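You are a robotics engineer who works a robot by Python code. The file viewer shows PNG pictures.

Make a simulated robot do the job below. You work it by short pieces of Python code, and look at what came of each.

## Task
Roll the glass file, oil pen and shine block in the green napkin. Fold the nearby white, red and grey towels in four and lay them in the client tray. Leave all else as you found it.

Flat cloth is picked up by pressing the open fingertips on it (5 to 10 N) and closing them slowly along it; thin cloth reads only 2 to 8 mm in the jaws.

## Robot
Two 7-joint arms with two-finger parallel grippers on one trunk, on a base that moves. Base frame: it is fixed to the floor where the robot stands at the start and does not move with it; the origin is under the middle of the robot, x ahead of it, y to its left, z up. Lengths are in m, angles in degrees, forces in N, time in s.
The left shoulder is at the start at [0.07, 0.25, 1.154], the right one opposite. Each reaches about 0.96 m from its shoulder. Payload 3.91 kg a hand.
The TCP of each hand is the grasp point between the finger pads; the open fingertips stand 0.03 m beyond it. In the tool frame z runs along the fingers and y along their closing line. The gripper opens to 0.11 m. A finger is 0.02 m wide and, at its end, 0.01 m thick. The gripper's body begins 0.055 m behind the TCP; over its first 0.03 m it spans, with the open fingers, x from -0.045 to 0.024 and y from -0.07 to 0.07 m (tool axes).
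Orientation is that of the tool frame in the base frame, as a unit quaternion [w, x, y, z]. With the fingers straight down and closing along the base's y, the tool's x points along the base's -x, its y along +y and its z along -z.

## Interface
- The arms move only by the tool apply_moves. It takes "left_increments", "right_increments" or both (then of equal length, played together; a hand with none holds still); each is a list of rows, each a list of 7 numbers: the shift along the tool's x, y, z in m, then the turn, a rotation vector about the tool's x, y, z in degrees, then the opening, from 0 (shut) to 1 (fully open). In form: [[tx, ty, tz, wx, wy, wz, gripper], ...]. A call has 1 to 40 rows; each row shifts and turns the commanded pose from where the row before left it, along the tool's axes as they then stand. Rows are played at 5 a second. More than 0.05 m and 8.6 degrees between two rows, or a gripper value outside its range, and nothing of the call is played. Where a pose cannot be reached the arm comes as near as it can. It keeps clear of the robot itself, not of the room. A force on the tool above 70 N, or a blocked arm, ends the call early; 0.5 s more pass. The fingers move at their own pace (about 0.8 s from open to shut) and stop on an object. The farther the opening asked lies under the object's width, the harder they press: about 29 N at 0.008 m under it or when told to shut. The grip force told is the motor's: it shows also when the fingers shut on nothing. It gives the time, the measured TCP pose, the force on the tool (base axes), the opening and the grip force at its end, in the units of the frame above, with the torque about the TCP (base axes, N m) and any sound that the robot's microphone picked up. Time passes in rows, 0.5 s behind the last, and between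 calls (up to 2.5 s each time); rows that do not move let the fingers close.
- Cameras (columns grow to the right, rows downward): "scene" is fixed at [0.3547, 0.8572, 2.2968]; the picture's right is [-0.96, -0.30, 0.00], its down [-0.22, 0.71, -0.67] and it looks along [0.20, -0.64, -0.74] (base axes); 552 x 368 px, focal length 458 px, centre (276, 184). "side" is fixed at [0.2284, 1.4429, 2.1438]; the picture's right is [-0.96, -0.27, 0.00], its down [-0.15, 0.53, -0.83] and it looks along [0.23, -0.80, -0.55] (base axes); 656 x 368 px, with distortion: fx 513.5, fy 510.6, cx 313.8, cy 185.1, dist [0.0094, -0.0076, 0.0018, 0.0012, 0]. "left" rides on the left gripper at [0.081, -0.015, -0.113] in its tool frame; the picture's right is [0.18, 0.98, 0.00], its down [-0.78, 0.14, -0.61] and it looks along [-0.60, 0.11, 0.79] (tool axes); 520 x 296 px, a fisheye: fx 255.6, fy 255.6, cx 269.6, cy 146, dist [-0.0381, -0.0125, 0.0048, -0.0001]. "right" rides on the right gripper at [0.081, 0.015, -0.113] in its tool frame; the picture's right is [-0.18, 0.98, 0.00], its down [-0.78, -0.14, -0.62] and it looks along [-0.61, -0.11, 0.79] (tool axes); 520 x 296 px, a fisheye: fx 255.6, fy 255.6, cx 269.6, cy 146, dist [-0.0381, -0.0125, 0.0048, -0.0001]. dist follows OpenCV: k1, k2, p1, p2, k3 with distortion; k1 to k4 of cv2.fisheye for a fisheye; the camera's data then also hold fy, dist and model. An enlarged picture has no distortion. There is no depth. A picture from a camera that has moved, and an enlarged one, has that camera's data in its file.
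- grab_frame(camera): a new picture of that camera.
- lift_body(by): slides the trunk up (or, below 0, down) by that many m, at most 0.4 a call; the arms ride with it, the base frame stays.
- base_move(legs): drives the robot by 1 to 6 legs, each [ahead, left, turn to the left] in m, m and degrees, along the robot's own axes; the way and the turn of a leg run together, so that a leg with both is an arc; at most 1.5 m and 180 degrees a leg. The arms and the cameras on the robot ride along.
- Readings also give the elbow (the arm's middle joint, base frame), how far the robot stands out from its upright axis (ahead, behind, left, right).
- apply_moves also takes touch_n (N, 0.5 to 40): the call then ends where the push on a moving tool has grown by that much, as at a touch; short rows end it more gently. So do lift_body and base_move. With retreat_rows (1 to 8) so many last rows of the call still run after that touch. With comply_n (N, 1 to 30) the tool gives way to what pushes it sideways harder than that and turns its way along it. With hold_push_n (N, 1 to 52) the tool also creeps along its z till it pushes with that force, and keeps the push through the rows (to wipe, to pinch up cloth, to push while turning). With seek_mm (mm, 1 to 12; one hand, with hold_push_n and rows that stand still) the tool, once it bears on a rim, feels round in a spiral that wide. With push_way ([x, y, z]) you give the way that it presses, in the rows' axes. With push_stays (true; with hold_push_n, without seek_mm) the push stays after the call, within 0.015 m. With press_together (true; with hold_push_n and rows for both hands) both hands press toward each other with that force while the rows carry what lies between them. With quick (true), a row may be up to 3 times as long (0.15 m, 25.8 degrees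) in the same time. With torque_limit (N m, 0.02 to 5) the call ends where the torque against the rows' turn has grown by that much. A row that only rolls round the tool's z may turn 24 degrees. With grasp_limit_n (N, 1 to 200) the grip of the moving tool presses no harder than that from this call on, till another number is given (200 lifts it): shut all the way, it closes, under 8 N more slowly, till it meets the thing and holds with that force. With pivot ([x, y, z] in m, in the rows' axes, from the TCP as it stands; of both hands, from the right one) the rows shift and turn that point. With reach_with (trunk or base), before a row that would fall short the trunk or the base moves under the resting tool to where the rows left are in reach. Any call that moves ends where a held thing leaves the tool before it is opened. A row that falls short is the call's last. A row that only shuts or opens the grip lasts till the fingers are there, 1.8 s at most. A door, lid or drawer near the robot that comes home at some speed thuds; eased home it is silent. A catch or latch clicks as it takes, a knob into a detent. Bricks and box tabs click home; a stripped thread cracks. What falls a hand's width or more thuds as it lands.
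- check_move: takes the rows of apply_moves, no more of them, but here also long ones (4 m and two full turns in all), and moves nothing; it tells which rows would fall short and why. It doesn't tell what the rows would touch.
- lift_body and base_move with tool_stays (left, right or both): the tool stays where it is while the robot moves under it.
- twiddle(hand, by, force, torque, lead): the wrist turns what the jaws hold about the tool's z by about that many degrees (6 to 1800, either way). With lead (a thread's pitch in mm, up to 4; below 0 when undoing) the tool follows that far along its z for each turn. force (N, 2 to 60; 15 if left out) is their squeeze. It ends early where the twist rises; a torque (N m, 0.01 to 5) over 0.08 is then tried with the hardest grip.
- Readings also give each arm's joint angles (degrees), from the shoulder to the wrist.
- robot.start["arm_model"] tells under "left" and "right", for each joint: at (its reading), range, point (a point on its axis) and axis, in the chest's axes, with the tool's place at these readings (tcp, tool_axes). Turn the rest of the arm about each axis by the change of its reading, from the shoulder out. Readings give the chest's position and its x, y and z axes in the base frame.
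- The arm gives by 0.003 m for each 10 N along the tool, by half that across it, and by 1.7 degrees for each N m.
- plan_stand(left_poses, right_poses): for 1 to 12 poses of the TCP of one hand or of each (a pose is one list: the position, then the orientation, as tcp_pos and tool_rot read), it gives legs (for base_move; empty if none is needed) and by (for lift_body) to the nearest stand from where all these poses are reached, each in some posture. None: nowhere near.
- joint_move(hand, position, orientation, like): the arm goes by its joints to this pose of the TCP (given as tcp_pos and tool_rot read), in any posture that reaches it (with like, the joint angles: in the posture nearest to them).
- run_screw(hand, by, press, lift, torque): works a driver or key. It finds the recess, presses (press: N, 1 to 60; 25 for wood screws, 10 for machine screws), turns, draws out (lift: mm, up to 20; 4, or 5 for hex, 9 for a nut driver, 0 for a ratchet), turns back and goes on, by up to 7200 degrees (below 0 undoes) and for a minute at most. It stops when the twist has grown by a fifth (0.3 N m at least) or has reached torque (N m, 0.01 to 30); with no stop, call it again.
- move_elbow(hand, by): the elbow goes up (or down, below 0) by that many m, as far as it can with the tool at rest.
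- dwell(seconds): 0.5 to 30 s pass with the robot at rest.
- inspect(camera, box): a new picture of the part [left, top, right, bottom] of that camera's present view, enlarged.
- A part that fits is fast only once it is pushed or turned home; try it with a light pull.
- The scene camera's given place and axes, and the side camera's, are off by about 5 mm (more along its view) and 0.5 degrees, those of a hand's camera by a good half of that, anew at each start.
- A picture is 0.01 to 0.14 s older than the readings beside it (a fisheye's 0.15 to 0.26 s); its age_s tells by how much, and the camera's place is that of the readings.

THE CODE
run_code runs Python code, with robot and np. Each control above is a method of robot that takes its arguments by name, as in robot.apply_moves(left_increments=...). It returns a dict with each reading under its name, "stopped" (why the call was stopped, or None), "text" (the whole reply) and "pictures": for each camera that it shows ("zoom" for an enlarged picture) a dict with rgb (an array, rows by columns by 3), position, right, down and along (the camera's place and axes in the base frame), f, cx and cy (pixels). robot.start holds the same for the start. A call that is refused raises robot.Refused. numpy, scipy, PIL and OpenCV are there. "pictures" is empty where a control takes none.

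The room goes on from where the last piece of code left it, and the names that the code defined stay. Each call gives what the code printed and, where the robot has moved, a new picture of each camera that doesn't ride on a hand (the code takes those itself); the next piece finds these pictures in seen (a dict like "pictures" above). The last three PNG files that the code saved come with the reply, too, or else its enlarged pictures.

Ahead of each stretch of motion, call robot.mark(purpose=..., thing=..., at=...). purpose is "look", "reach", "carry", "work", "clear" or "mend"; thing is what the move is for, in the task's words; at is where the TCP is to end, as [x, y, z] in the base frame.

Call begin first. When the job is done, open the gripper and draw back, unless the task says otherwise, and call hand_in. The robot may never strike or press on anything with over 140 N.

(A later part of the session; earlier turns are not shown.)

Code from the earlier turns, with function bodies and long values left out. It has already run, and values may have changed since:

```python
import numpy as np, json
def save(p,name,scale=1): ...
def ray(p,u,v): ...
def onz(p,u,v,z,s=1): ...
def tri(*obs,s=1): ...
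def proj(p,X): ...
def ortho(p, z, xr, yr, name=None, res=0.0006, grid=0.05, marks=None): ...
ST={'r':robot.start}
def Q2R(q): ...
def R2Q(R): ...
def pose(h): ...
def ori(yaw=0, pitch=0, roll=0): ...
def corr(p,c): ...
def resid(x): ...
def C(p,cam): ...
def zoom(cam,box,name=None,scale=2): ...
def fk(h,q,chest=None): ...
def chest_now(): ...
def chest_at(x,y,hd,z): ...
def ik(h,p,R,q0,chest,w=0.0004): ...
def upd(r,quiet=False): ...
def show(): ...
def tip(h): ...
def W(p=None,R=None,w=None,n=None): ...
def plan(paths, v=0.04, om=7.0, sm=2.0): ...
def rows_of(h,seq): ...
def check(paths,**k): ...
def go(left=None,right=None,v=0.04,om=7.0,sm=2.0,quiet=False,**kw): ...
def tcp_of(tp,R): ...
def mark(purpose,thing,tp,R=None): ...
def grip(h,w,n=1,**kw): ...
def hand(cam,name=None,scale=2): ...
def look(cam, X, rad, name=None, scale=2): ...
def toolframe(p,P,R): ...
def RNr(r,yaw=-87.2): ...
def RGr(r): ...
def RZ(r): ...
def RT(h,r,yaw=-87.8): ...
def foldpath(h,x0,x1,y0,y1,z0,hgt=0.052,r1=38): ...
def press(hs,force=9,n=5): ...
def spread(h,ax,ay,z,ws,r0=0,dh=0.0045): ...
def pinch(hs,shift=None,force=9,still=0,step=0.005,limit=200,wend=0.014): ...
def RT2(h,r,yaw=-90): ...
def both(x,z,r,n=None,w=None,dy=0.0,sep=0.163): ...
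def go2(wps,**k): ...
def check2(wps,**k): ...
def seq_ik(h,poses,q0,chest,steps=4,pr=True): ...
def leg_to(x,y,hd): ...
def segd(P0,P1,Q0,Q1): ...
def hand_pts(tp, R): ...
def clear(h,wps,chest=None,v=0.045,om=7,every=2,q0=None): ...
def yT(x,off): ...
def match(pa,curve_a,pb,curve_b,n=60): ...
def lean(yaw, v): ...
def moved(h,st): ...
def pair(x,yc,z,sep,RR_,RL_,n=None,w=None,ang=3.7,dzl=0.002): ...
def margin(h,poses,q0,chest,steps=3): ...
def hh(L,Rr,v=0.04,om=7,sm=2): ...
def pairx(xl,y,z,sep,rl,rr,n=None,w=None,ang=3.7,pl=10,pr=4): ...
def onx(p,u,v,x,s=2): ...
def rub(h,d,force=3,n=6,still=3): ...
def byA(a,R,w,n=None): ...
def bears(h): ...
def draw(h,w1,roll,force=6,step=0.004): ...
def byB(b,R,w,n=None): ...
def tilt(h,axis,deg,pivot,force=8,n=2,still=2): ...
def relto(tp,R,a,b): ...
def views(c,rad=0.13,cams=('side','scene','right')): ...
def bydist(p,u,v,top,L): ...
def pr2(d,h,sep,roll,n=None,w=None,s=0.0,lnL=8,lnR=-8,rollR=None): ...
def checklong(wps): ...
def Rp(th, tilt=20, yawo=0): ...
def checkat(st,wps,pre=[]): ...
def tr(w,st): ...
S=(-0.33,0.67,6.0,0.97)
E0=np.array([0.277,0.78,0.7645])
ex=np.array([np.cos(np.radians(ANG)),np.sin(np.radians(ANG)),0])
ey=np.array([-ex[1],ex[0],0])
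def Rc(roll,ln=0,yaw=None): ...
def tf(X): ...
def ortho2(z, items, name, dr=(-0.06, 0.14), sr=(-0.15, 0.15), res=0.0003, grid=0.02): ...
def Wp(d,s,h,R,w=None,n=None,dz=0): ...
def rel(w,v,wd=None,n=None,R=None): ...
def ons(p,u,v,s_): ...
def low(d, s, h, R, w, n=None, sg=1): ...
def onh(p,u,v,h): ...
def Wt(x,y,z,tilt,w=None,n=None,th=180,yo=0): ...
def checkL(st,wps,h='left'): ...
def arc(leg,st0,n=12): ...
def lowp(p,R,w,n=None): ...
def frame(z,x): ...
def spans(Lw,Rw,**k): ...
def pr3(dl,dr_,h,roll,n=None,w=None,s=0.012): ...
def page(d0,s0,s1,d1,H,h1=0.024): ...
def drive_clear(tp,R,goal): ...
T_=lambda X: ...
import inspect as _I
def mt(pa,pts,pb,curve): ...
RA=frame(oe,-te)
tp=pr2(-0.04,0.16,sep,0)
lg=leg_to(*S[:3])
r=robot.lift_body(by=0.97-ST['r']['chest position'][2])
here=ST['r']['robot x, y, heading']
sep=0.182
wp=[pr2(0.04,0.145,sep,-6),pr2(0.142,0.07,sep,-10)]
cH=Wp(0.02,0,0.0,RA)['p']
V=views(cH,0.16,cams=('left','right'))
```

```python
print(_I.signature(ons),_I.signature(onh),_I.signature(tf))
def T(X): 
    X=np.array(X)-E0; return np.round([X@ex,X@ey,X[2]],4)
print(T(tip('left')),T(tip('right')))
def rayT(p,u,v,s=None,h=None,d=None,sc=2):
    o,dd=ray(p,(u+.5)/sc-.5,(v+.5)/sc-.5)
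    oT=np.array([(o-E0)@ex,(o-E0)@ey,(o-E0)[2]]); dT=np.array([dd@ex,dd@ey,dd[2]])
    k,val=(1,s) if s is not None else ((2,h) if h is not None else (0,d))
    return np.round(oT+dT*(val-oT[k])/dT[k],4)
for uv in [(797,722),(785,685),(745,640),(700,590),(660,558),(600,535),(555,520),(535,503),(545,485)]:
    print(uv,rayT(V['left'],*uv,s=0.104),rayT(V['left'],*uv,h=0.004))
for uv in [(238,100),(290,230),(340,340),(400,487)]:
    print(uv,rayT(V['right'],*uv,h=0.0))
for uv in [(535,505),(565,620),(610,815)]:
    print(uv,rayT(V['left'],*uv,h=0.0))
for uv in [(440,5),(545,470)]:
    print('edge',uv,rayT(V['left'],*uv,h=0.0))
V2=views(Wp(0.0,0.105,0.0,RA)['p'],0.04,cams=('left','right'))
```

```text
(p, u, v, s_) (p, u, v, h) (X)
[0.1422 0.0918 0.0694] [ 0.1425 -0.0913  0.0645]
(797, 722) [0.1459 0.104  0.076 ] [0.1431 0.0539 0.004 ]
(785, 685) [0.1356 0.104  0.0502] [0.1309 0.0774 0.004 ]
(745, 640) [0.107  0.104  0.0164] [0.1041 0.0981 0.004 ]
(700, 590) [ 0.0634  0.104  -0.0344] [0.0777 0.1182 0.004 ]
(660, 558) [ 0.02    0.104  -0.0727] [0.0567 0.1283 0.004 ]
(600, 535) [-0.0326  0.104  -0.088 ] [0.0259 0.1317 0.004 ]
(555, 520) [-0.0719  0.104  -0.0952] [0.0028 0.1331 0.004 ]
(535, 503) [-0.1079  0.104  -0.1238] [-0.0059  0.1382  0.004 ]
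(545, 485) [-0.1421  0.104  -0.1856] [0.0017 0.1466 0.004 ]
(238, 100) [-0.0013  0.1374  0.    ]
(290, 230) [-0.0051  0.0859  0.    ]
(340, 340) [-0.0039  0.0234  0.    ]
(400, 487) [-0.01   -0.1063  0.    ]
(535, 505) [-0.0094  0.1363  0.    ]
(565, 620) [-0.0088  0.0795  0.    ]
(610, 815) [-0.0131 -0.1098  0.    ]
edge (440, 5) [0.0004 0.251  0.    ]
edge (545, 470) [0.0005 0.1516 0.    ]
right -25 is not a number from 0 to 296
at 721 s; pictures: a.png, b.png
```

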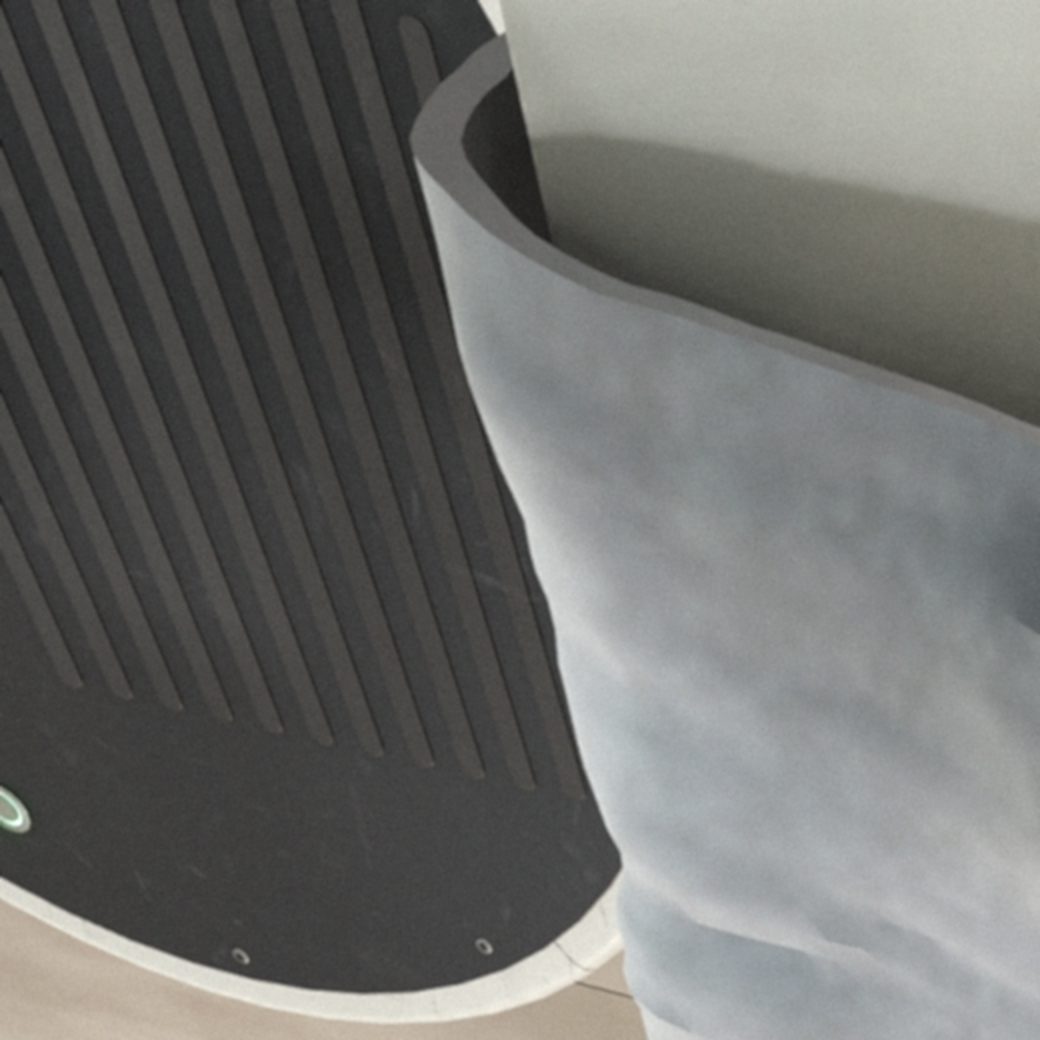

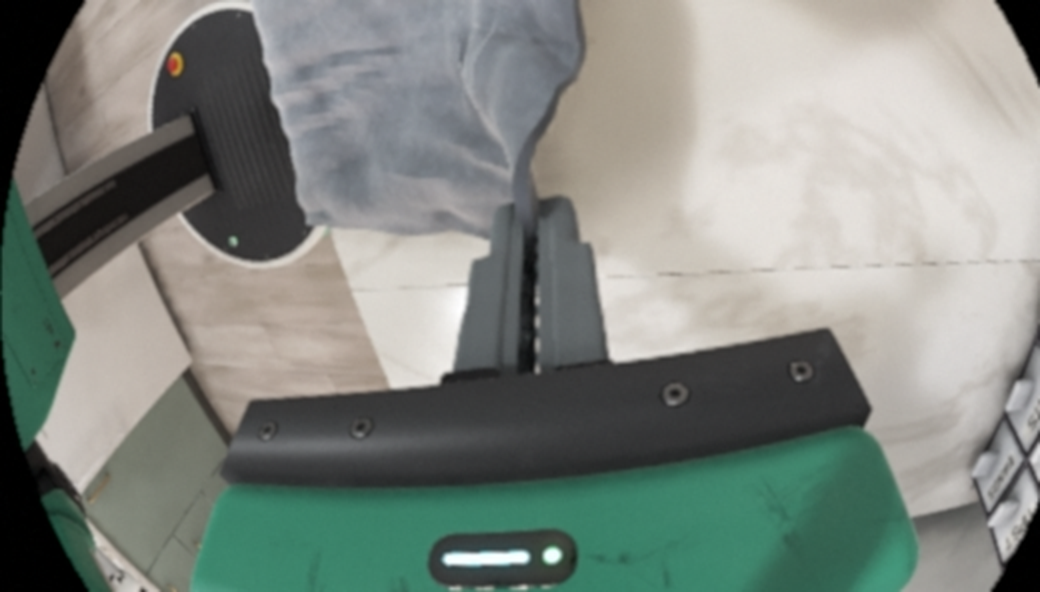

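```python
sep=0.186
wp=[pr2(0.157,0.068,sep,-10,s=0.012)]
check2(wp)
mark('work','grey towel',wp[-1][0]['p'],wp[-1][0]['R'])
go2(wp,v=0.02)
V=views(Wp(0.0,0.12,0.0,RA)['p'],0.07,cams=('left',))
V3=views(cH,0.16,cams=('right',)) if False else None
hand('right','b.png')
```

```text
3 rows: every row is in reach
t 721.8 stopped None base [-0.3341, 0.6686, 6.0] chest z 0.9692
left tip [0.4272 0.8952 0.8326] z [-0.17 -0.15 -0.97] y [ 0.98  0.06 -0.18] F [0.4, -0.1, -0.2] w 0.0029 gf 28.7 q [94.2, 9.6, -82.1, 32.3, 96.1, -104.5, -66.8] elb [0.1021, 1.0129, 1.001]
right tip [0.4395 0.7103 0.8278] z [-0.18  0.13 -0.97] y [ 0.98  0.07 -0.18] F [0.0, -0.4, -0.3] w 0.0029 gf 28.9 q [101.6, -1.8, -114.9, 27.1, -50.6, 94.2, -60.8] elb [0.152, 0.4989, 1.042]
  > left joints allow a turn about the tool's z of: [100.0, -240.0]
  > right joints allow a turn about the tool's z of: [240.0, -110.0]
at 722 s; pictures: scene, side, a.png, b.png
```

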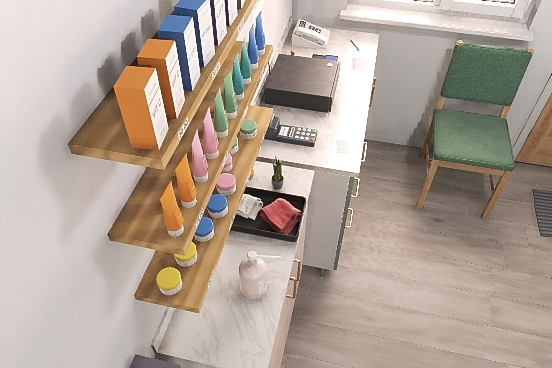

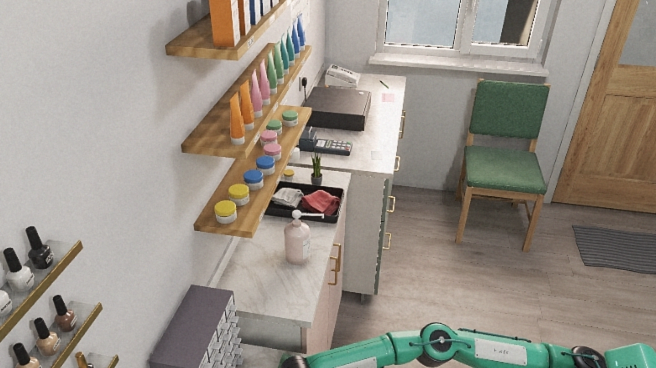

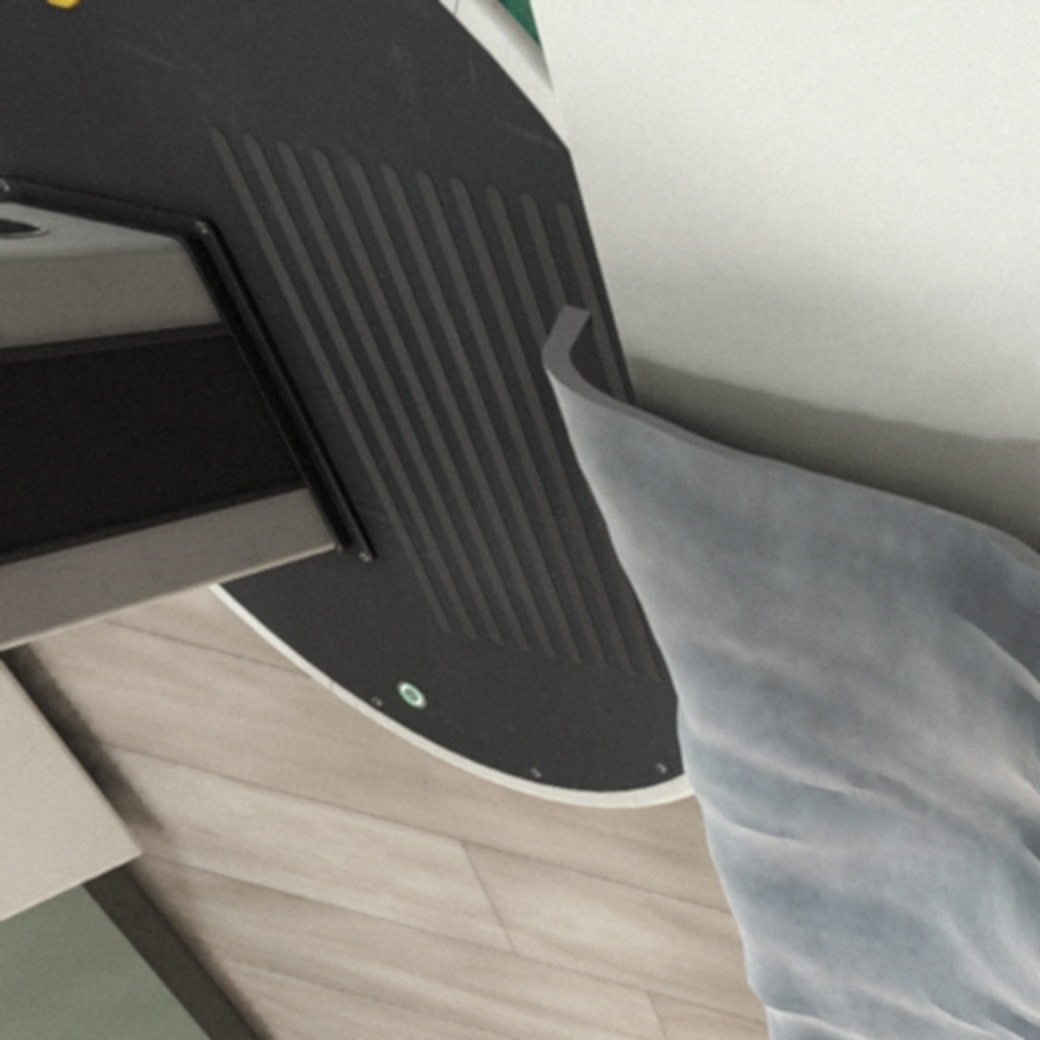

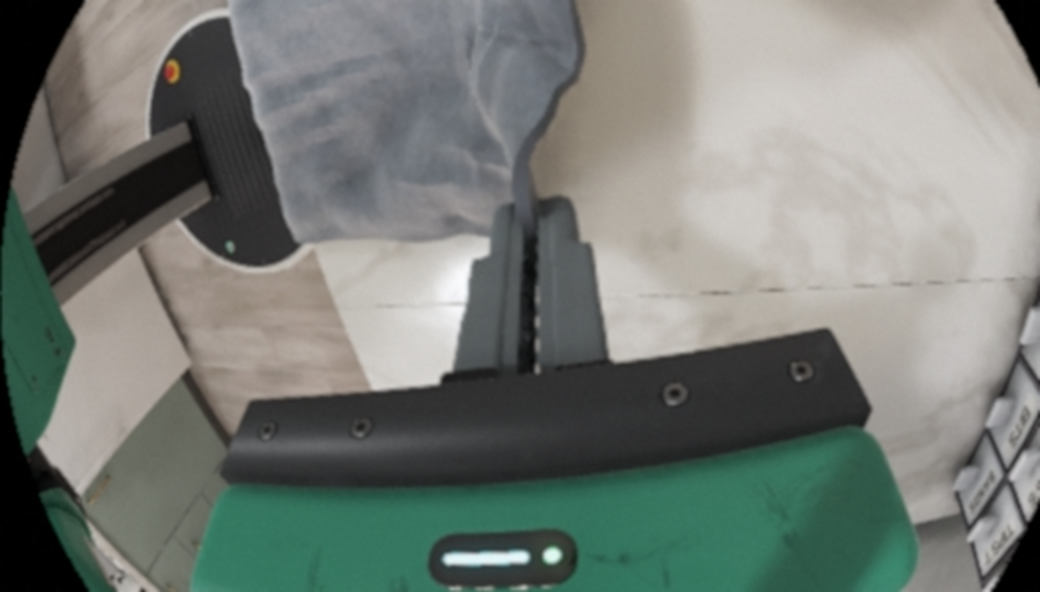

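```python
print(rayT(V['left'],635,408,h=0.004))
s0=rayT(V['left'],635,408,h=0.004)[1]
for uv in [(635,408),(590,393),(560,368),(558,345),(578,310)]:
    print(uv,[rayT(V['left'],*uv,s=s0+k) for k in (0,0.003,0.006)])
V=views(cH,0.16,cams=('left','right'))
```

```text
[0.0039 0.1404 0.004 ]
(635, 408) [array([0.0038, 0.1404, 0.0039]), array([0.0115, 0.1434, 0.0131]), array([0.0192, 0.1464, 0.0222])]
(590, 393) [array([-0.0062,  0.1404,  0.0023]), array([0.002 , 0.1434, 0.0115]), array([0.0101, 0.1464, 0.0208])]
(560, 368) [array([-0.0193,  0.1404, -0.0069]), array([-0.0106,  0.1434,  0.0028]), array([-0.0018,  0.1464,  0.0124])]
(558, 345) [array([-0.0301,  0.1404, -0.0201]), array([-0.0208,  0.1434, -0.0098]), array([-0.0116,  0.1464,  0.0005])]
(578, 310) [array([-0.0468,  0.1404, -0.0472]), array([-0.0367,  0.1434, -0.0357]), array([-0.0266,  0.1464, -0.0241])]
at 722 s; pictures: a.png, b.png
```

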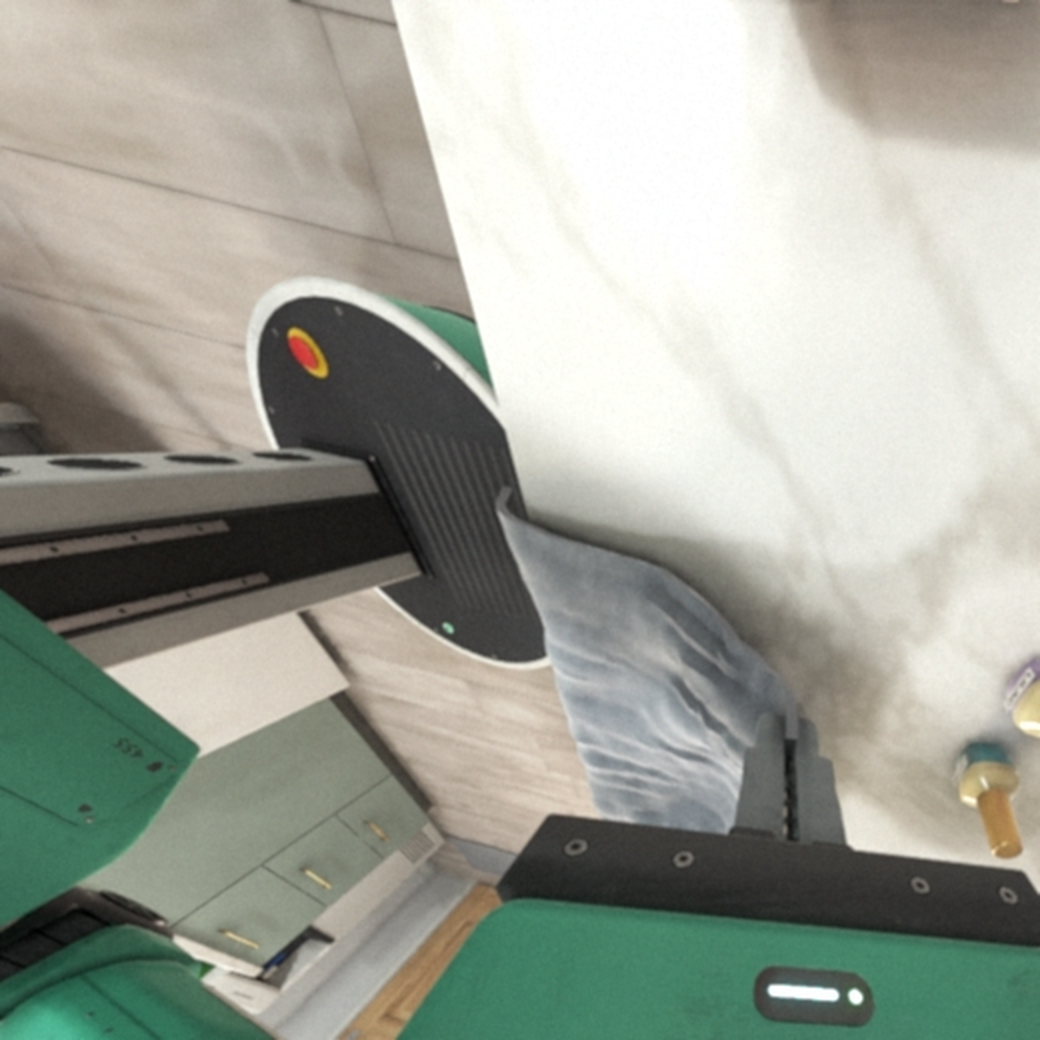

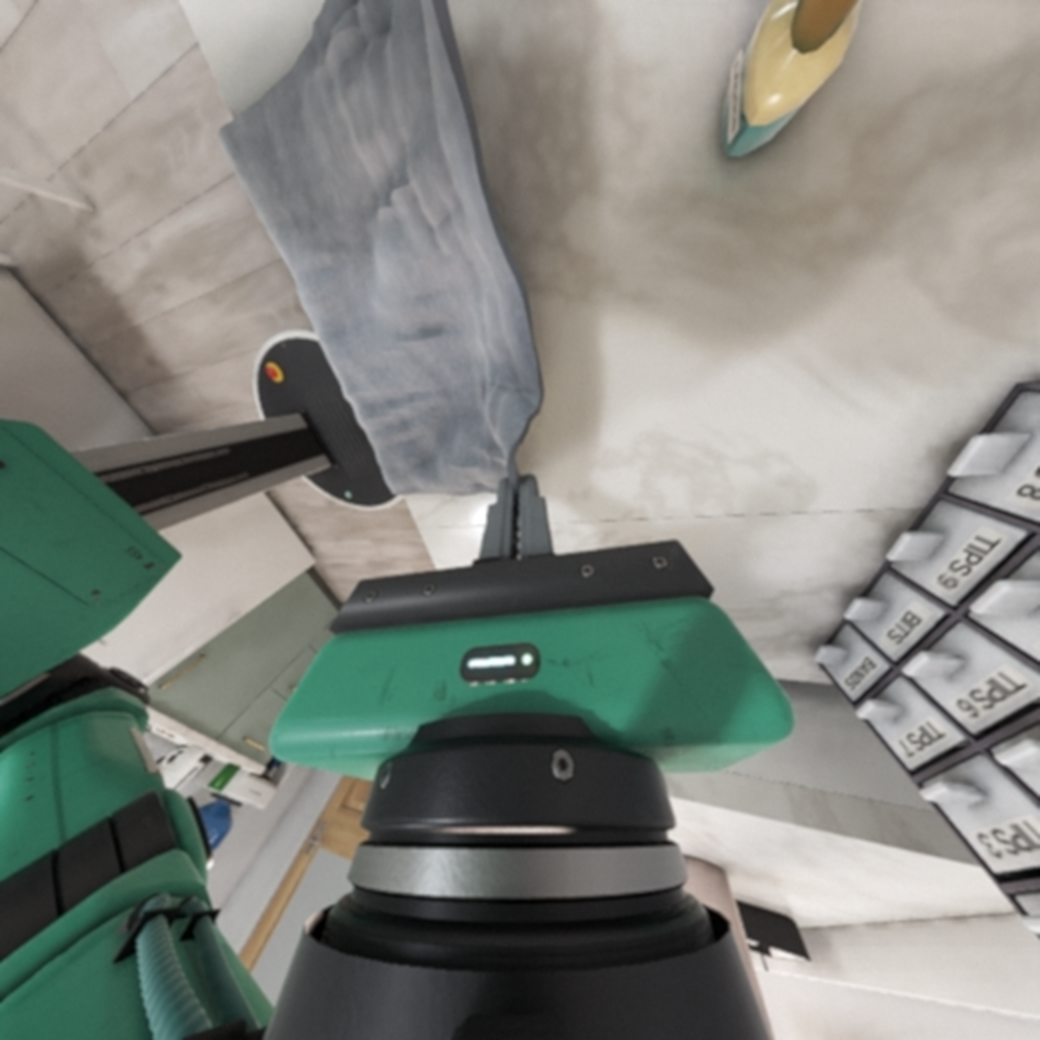

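```python
sep=0.19
wp=[pr2(0.095,0.085,sep,12,s=0.02),pr2(0.03,0.066,sep,36,s=0.028),pr2(0.005,0.044,sep,47,s=0.03)]
check2(wp); spans([w[0] for w in wp],[w[1] for w in wp])
mark('work','grey towel',wp[-1][0]['p'],wp[-1][0]['R'])
go2(wp,v=0.025)
```

```text
11 rows: every row is in reach
edge span [0.171 0.172 0.174 0.175 0.176 0.176 0.176 0.176 0.176 0.176 0.176]
tip span max 0.17
t 725.9 stopped None base [-0.3341, 0.6686, 6.0] chest z 0.9696
left tip [0.2728 0.9045 0.8076] z [ 0.73 -0.09 -0.67] y [0.68 0.05 0.73] F [0.8, 0.1, -0.1] w 0.0029 gf 28.7 q [86.1, 52.1, -87.5, 124.3, 44.4, -68.4, -14.7] elb [-0.06, 1.2531, 0.9531]
right tip [0.2857 0.7146 0.8052] z [ 0.71  0.19 -0.68] y [0.68 0.04 0.73] F [0.3, 0.1, 0.3] w 0.0029 gf 28.5 q [122.3, 16.0, -127.2, 117.1, -128.5, 56.9, 28.1] elb [0.1079, 0.368, 1.167]
  > left joints allow a turn about the tool's z of: [190.0, -260.0]
  > right joints allow a turn about the tool's z of: [200.0, -220.0]
at 726 s; pictures: scene, side
```

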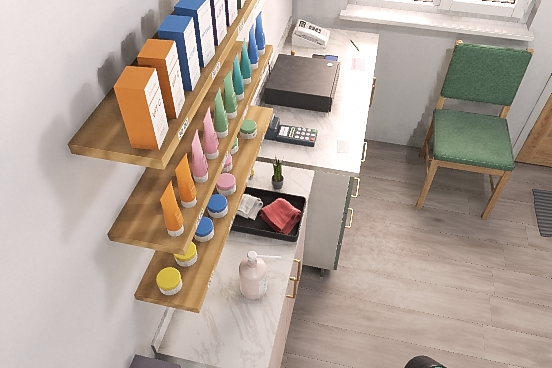

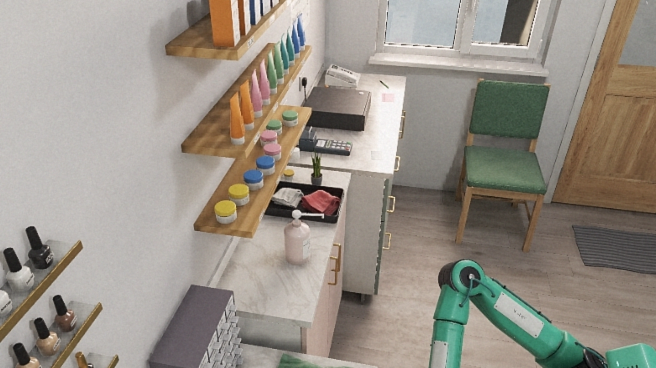

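```python
VL=views(Wp(0.01,0.13,0.01,RA)['p'],0.09,cams=('left',))
import shutil; shutil.copy('a.png','l.png')
VR=views(Wp(0.01,-0.02,0.01,RA)['p'],0.13,cams=('right',))
```

```text
at 726 s; pictures: l.png, a.png
```

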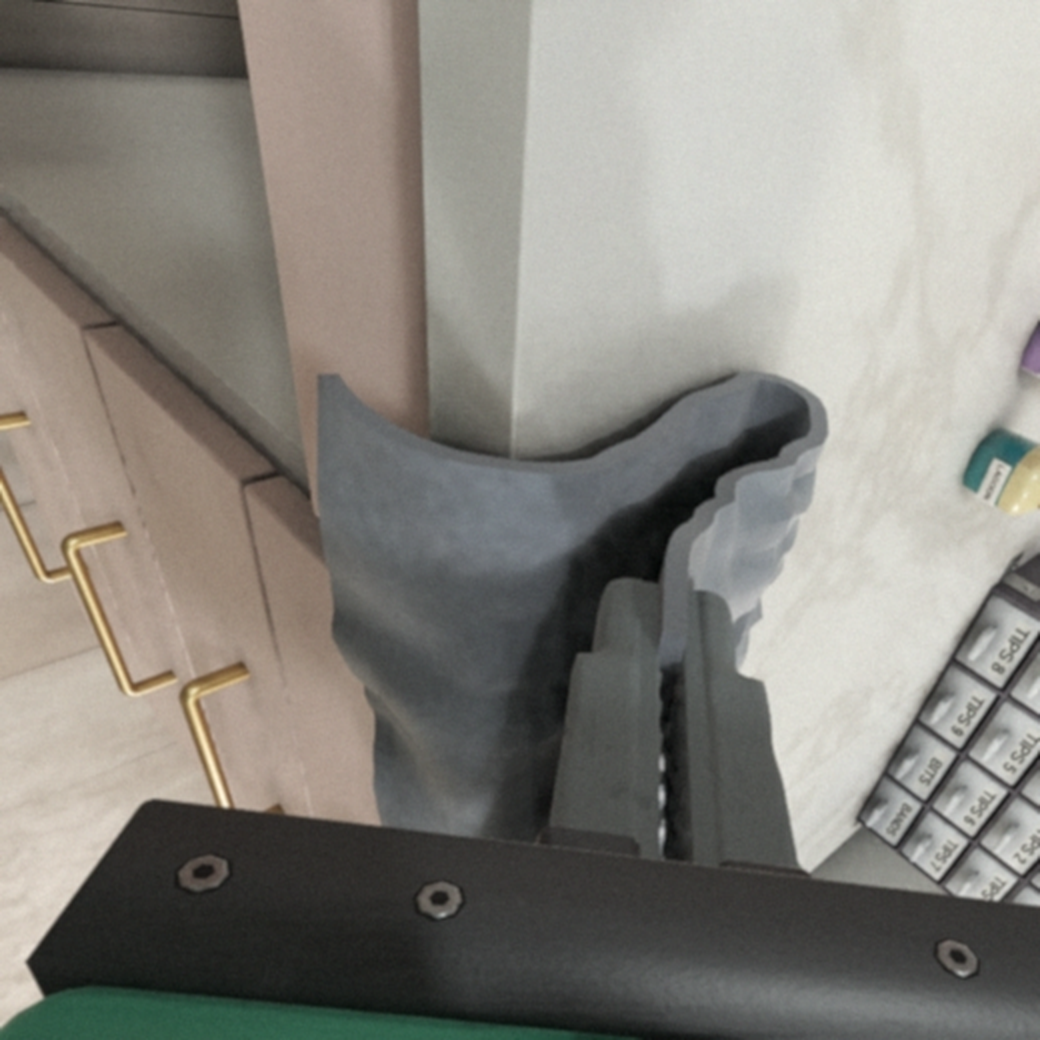

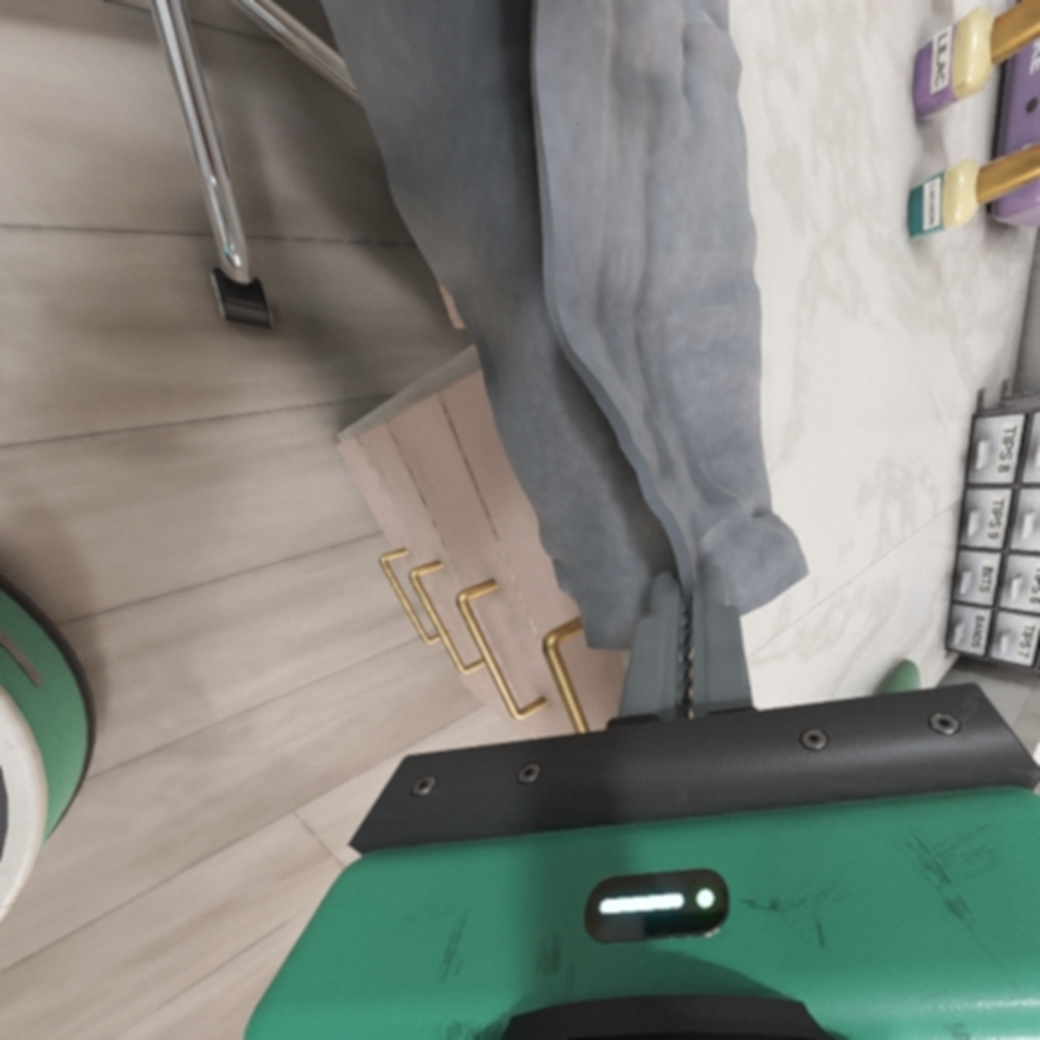

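```python
X,r=tri((VL['left'],328,376),(V['left'],505,487),s=2); print('left hem corner',T(X),r)
X,r=tri((VR['right'],588,647),(V['right'],397,494),s=2); print('right hem corner?',T(X),r)
for h in (0,-0.008,-0.016,-0.024): print(h,rayT(VR['right'],588,647,h=h-0.004))
for uv in [(512,460),(590,460),(690,398),(745,375)]: print(uv,rayT(VL['left'],*uv,h=0.004))
for uv in [(825,420),(745,470),(690,520),(670,575)]: print(uv,[rayT(VL['left'],*uv,s=s_) for s_ in (0.135,0.145)])
print('right loop',[rayT(VR['right'],806,572,h=h) for h in (0.01,0.02,0.03)])
print(T(tip('left')),T(tip('right')))
```

```text
left hem corner [-0.0265  0.149  -0.0224] [0.0021, 0.0021]
right hem corner? [-0.0167 -0.1038 -0.0188] [0.0061, 0.0061]
0 [-0.0242 -0.0892 -0.004 ]
-0.008 [-0.0205 -0.0934 -0.012 ]
-0.016 [-0.0168 -0.0976 -0.02  ]
-0.024 [-0.0131 -0.1019 -0.028 ]
(512, 460) [-0.003   0.1416  0.004 ]
(590, 460) [0.0193 0.1362 0.004 ]
(690, 398) [0.0502 0.1447 0.004 ]
(745, 375) [0.0704 0.1469 0.004 ]
(825, 420) [array([0.0969, 0.135 , 0.0156]), array([0.0746, 0.145 , 0.0274])]
(745, 470) [array([0.0526, 0.135 , 0.023 ]), array([0.0353, 0.145 , 0.034 ])]
(690, 520) [array([0.0235, 0.135 , 0.0315]), array([0.0095, 0.145 , 0.0415])]
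(670, 575) [array([0.005 , 0.135 , 0.0432]), array([-0.0069,  0.145 ,  0.0518])]
right loop [array([ 0.1237, -0.1102,  0.01  ]), array([ 0.1084, -0.103 ,  0.02  ]), array([ 0.0931, -0.0957,  0.03  ])]
[0.0043 0.1245 0.0431] [ 0.0042 -0.0658  0.0407]
at 726 s; pictures: none, as the robot has not moved
```

```python
sep=0.195
dl,dr=-0.0135,-0.0105
wp=[pr3(dl,dr,0.0125,55,s=0.033)]
wo=[pr3(dl,dr,0.0125,55,s=0.033,w=0.02,n=3), pr3(dl-0.045,dr-0.045,0.0125,55,s=0.033,w=0.02)]
check2(wp+wo); spans([w[0] for w in wp],[w[1] for w in wp])
mark('work','grey towel',wp[-1][0]['p'],wp[-1][0]['R'])
go2(wp,v=0.015)
VL=views(Wp(0.0,0.13,0.0,RA)['p'],0.07,cams=('left',))
shutil.copy('a.png','l.png')
VR=views(Wp(0.01,-0.03,0.01,RA)['p'],0.11,cams=('right',))
```

```text
8 rows: every row is in reach
edge span [0.177 0.178 0.18  0.181]
tip span max 0.175
t 727.4 stopped None base [-0.3341, 0.6686, 6.0] chest z 0.9696
left tip [0.2546 0.9087 0.7769] z [ 0.82 -0.08 -0.57] y [0.58 0.04 0.82] F [0.7, -0.1, 0.0] w 0.0029 gf 29.2 q [79.4, 54.8, -89.6, 129.5, 27.0, -66.7, -8.5] elb [-0.0798, 1.2631, 0.9249]
right tip [0.2706 0.7151 0.7716] z [ 0.8   0.19 -0.57] y [0.58 0.04 0.82] F [0.3, 0.3, 0.6] w 0.0029 gf 28.7 q [116.4, 13.6, -129.2, 121.0, -144.1, 67.1, 38.7] elb [0.1278, 0.3861, 1.1329]
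  > left joints allow a turn about the tool's z of: [200.0, -260.0]
  > right joints allow a turn about the tool's z of: [180.0, -230.0]
at 728 s; pictures: scene, side, l.png, a.png
```

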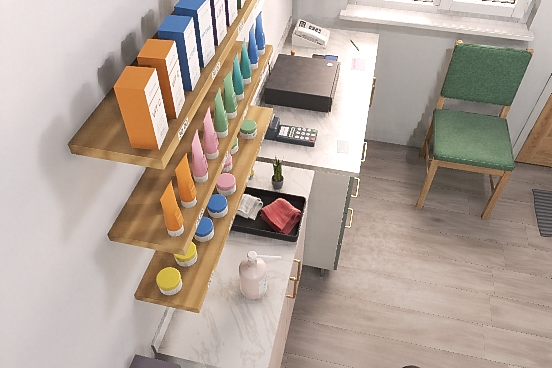

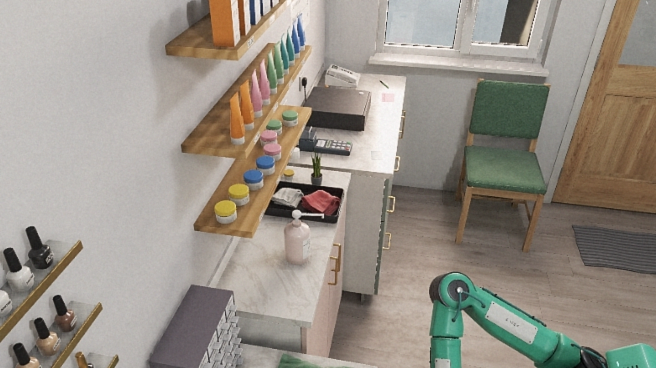

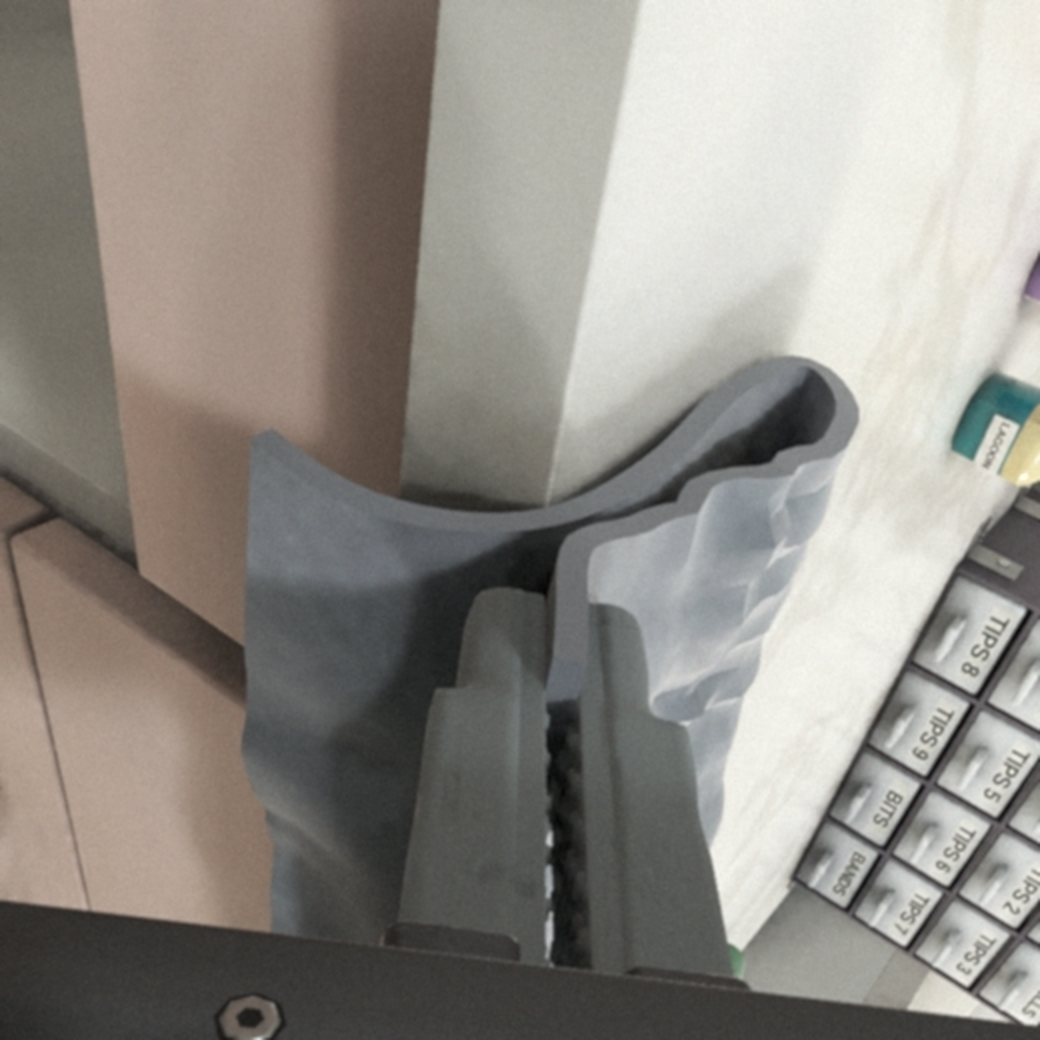

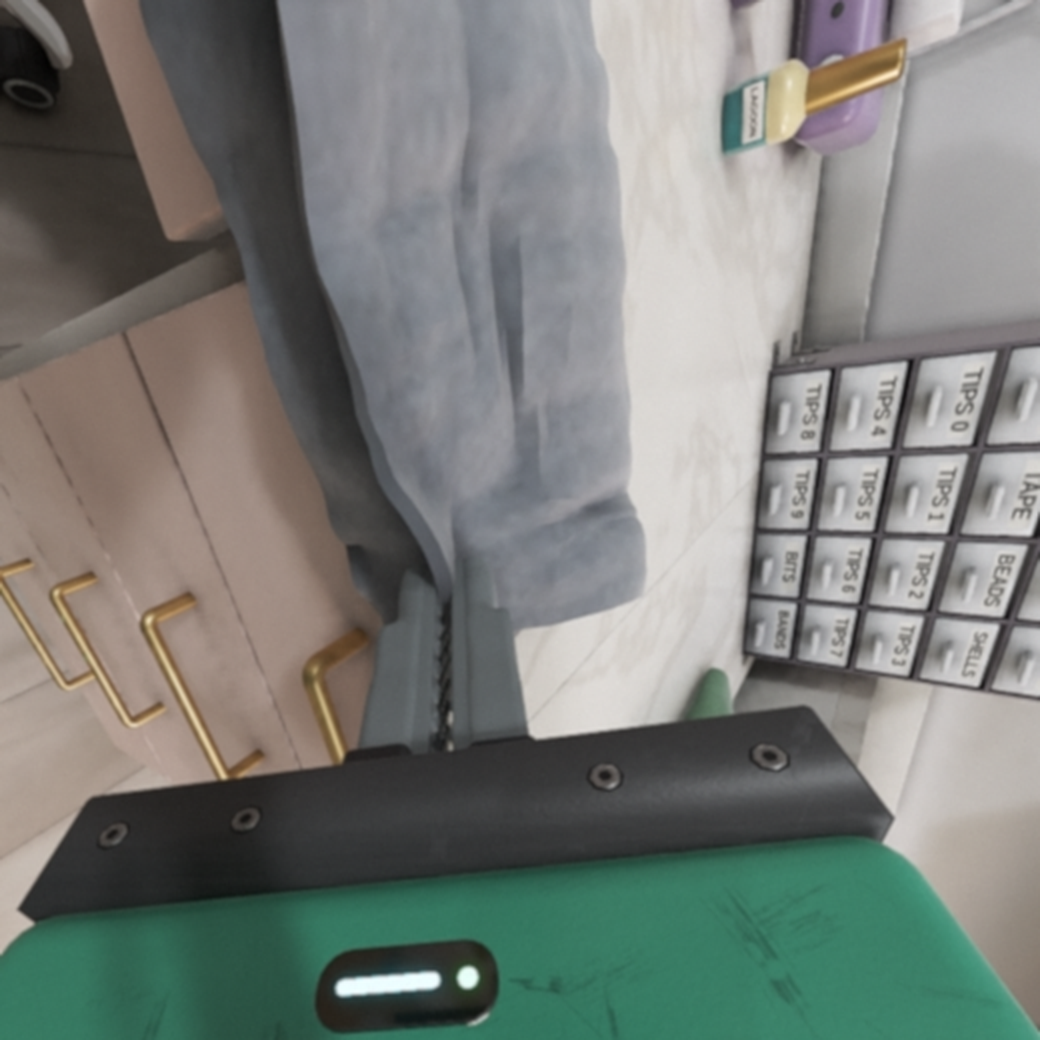

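```python
wo=[pr3(dl+0.001,dr+0.001,0.0155,55,s=0.033,w=0.02,n=3), pr3(dl-0.048,dr-0.048,0.0155,55,s=0.033,w=0.02)]
check2(wo)
mark('clear','grey towel',wo[-1][0]['p'],wo[-1][0]['R'])
go2(wo,v=0.015)
```

```text
7 rows: every row is in reach
t 730.2 stopped None base [-0.3341, 0.6686, 6.0] chest z 0.971
left tip [0.2073 0.9067 0.7806] z [ 0.82 -0.08 -0.56] y [0.57 0.04 0.82] F [0.8, 0.2, 0.0] w 0.0202 gf 0.1 q [77.8, 57.6, -89.6, 137.4, 23.9, -71.1, -5.8] elb [-0.098, 1.2729, 0.923]
right tip [0.223  0.7109 0.7755] z [ 0.8   0.19 -0.57] y [0.57 0.04 0.82] F [0.2, 0.2, 0.4] w 0.0198 gf 0.0 q [117.2, 12.2, -128.1, 128.0, -144.0, 73.4, 43.3] elb [0.1259, 0.3959, 1.141]
  > left joints allow a turn about the tool's z of: [200.0, -260.0]
  > right joints allow a turn about the tool's z of: [170.0, -240.0]
at 730 s; pictures: scene, side
```

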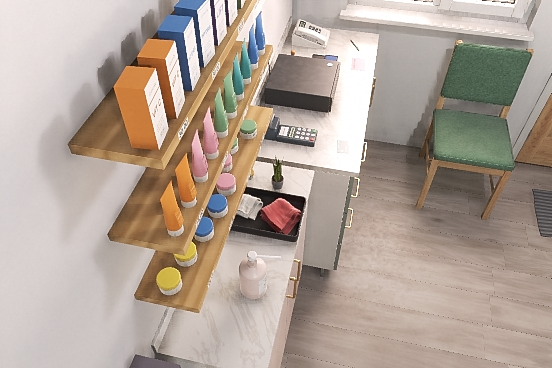

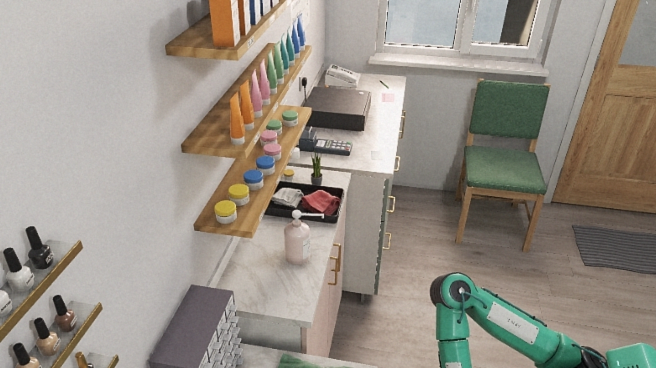

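```python
VL=views(Wp(0.01,0.11,0.0,RA)['p'],0.09,cams=('left',))
shutil.copy('a.png','l.png')
VR=views(Wp(0.01,-0.03,0.0,RA)['p'],0.11,cams=('right',))
```

```text
at 731 s; pictures: l.png, a.png
```

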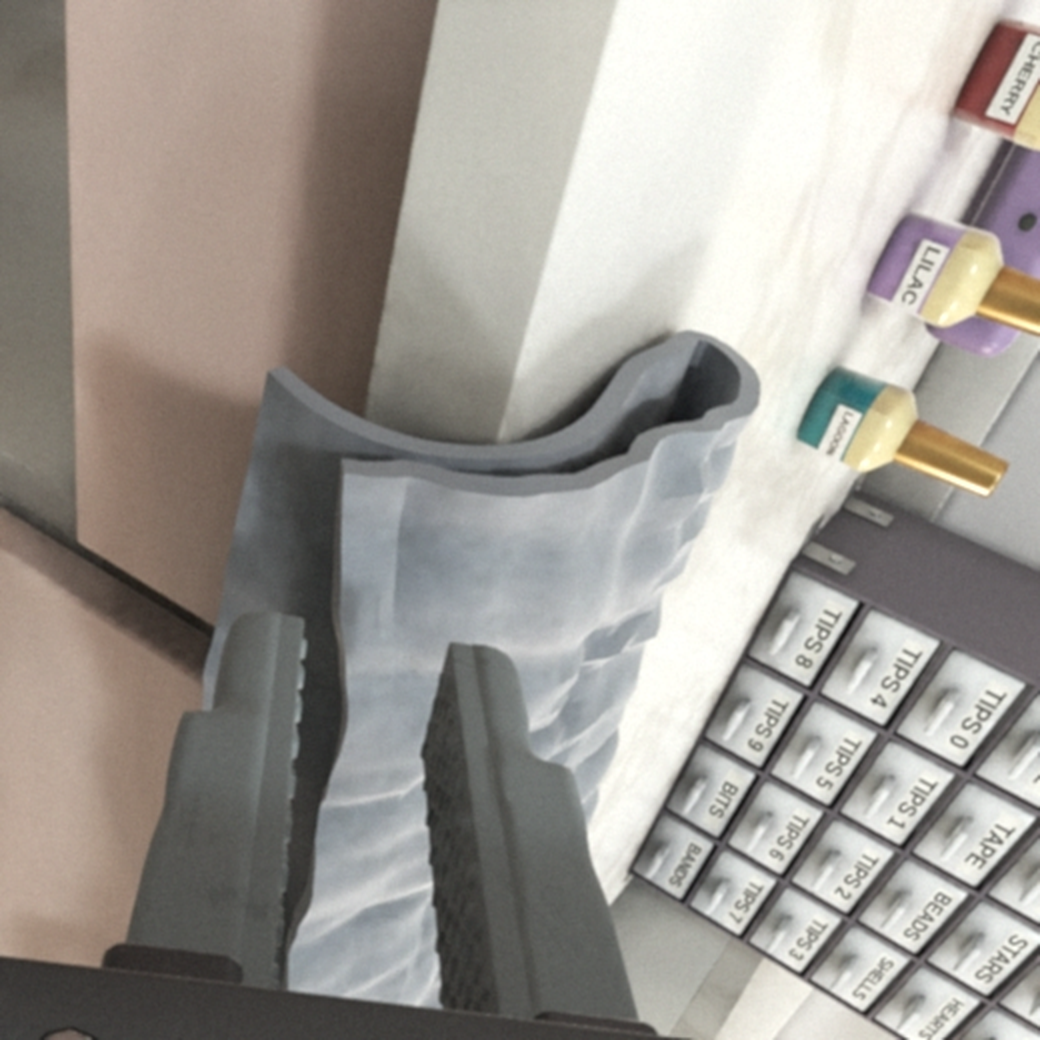

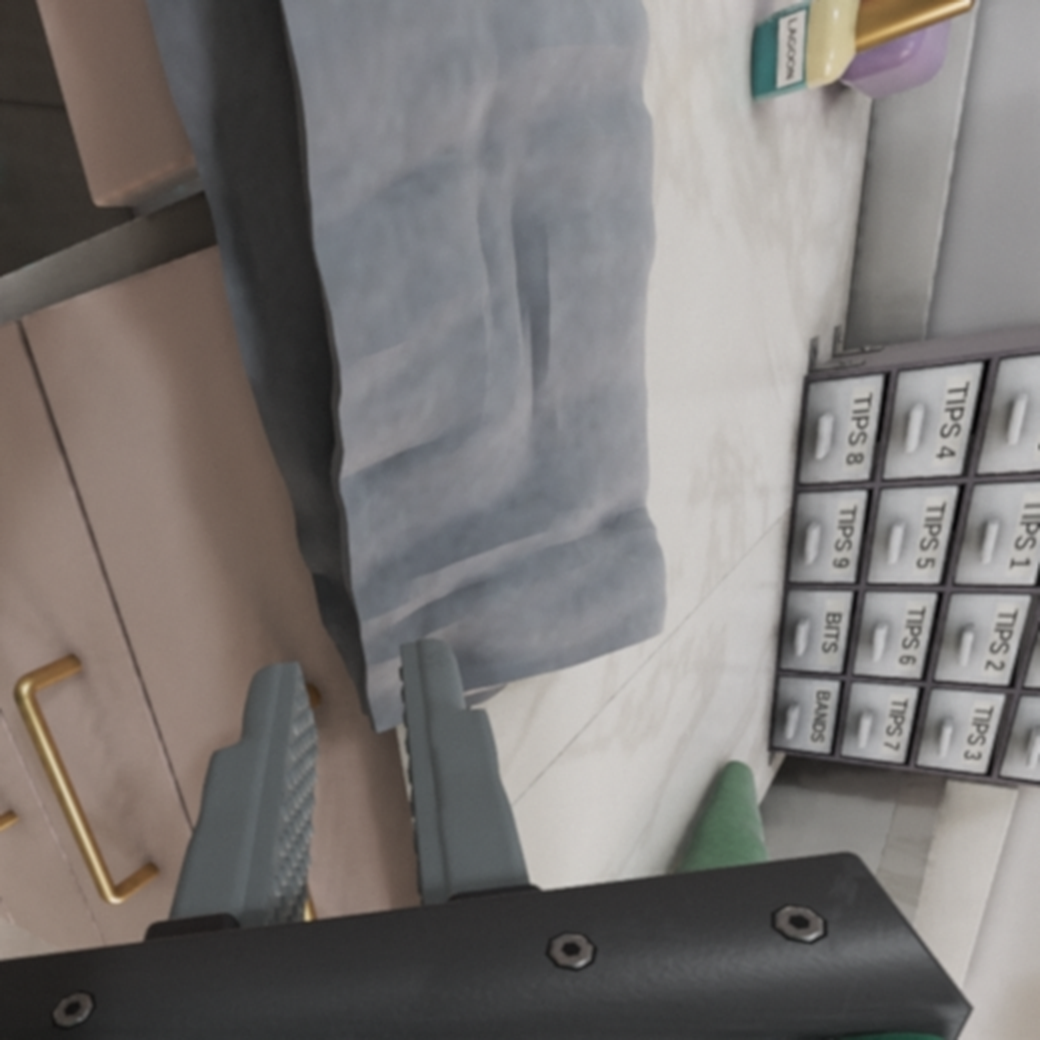

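```python
for s_ in (0.138,0.143,0.148): print('top L',rayT(VL['left'],345,465,s=s_),'hem L',rayT(VL['left'],277,372,s=s_))
for h in (0.0,-0.005,-0.01): print('top R',rayT(VR['right'],380,730,h=h))
print('edge crossing',rayT(VL['left'],500,450,h=0.003),rayT(VL['left'],530,485,h=0.010))
R0=Rp(0,18); sG=0.131
Lw=[low(-0.05,sG,-0.037,R0,0.058)]
pk=relto((0.34,-0.40,0.83),ori(-110,-38,6),(0,0,0),here)
print(pk)
```

```text
top L [-0.0226  0.138  -0.0169] hem L [-0.0042  0.138  -0.0477]
top L [-0.0309  0.143  -0.0118] hem L [-0.0135  0.143  -0.0409]
top L [-0.0391  0.148  -0.0067] hem L [-0.0227  0.148  -0.0341]
top R [-0.0427 -0.0855  0.    ]
top R [-0.0366 -0.0892 -0.005 ]
top R [-0.0306 -0.0929 -0.01  ]
edge crossing [-0.0039  0.144   0.003 ] [-0.0026  0.1399  0.01  ]
(array([0.0458, 0.3063, 0.83  ]), Rotation.from_matrix(array([[ 0.1906,  0.9494,  0.2495],
                            [ 0.7646, -0.303 ,  0.5688],
                            [ 0.6157,  0.0824, -0.7837]])))
at 731 s; pictures: none, as the robot has not moved
```

```python
VL0=VL
Lw=[low(-0.058,sG,-0.040,R0,0.06)]
Rw=[Wp(-0.085,-0.24,0.06,ori(-92,-22,26)),W(pk[0],pk[1])]
print(Lw)
check({'left':Lw,'right':Rw})
```

```text
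[{'p': array([0.2195, 0.9074, 0.753 ]), 'R': Rotation.from_matrix(array([[-0.068 ,  0.3083,  0.9489],
                            [ 0.9977,  0.021 ,  0.0647],
                            [ 0.    ,  0.9511, -0.309 ]])), 'w': 0.06, 'n': None}]
14 rows: every row is in reach
at 731 s; pictures: scene, side
```

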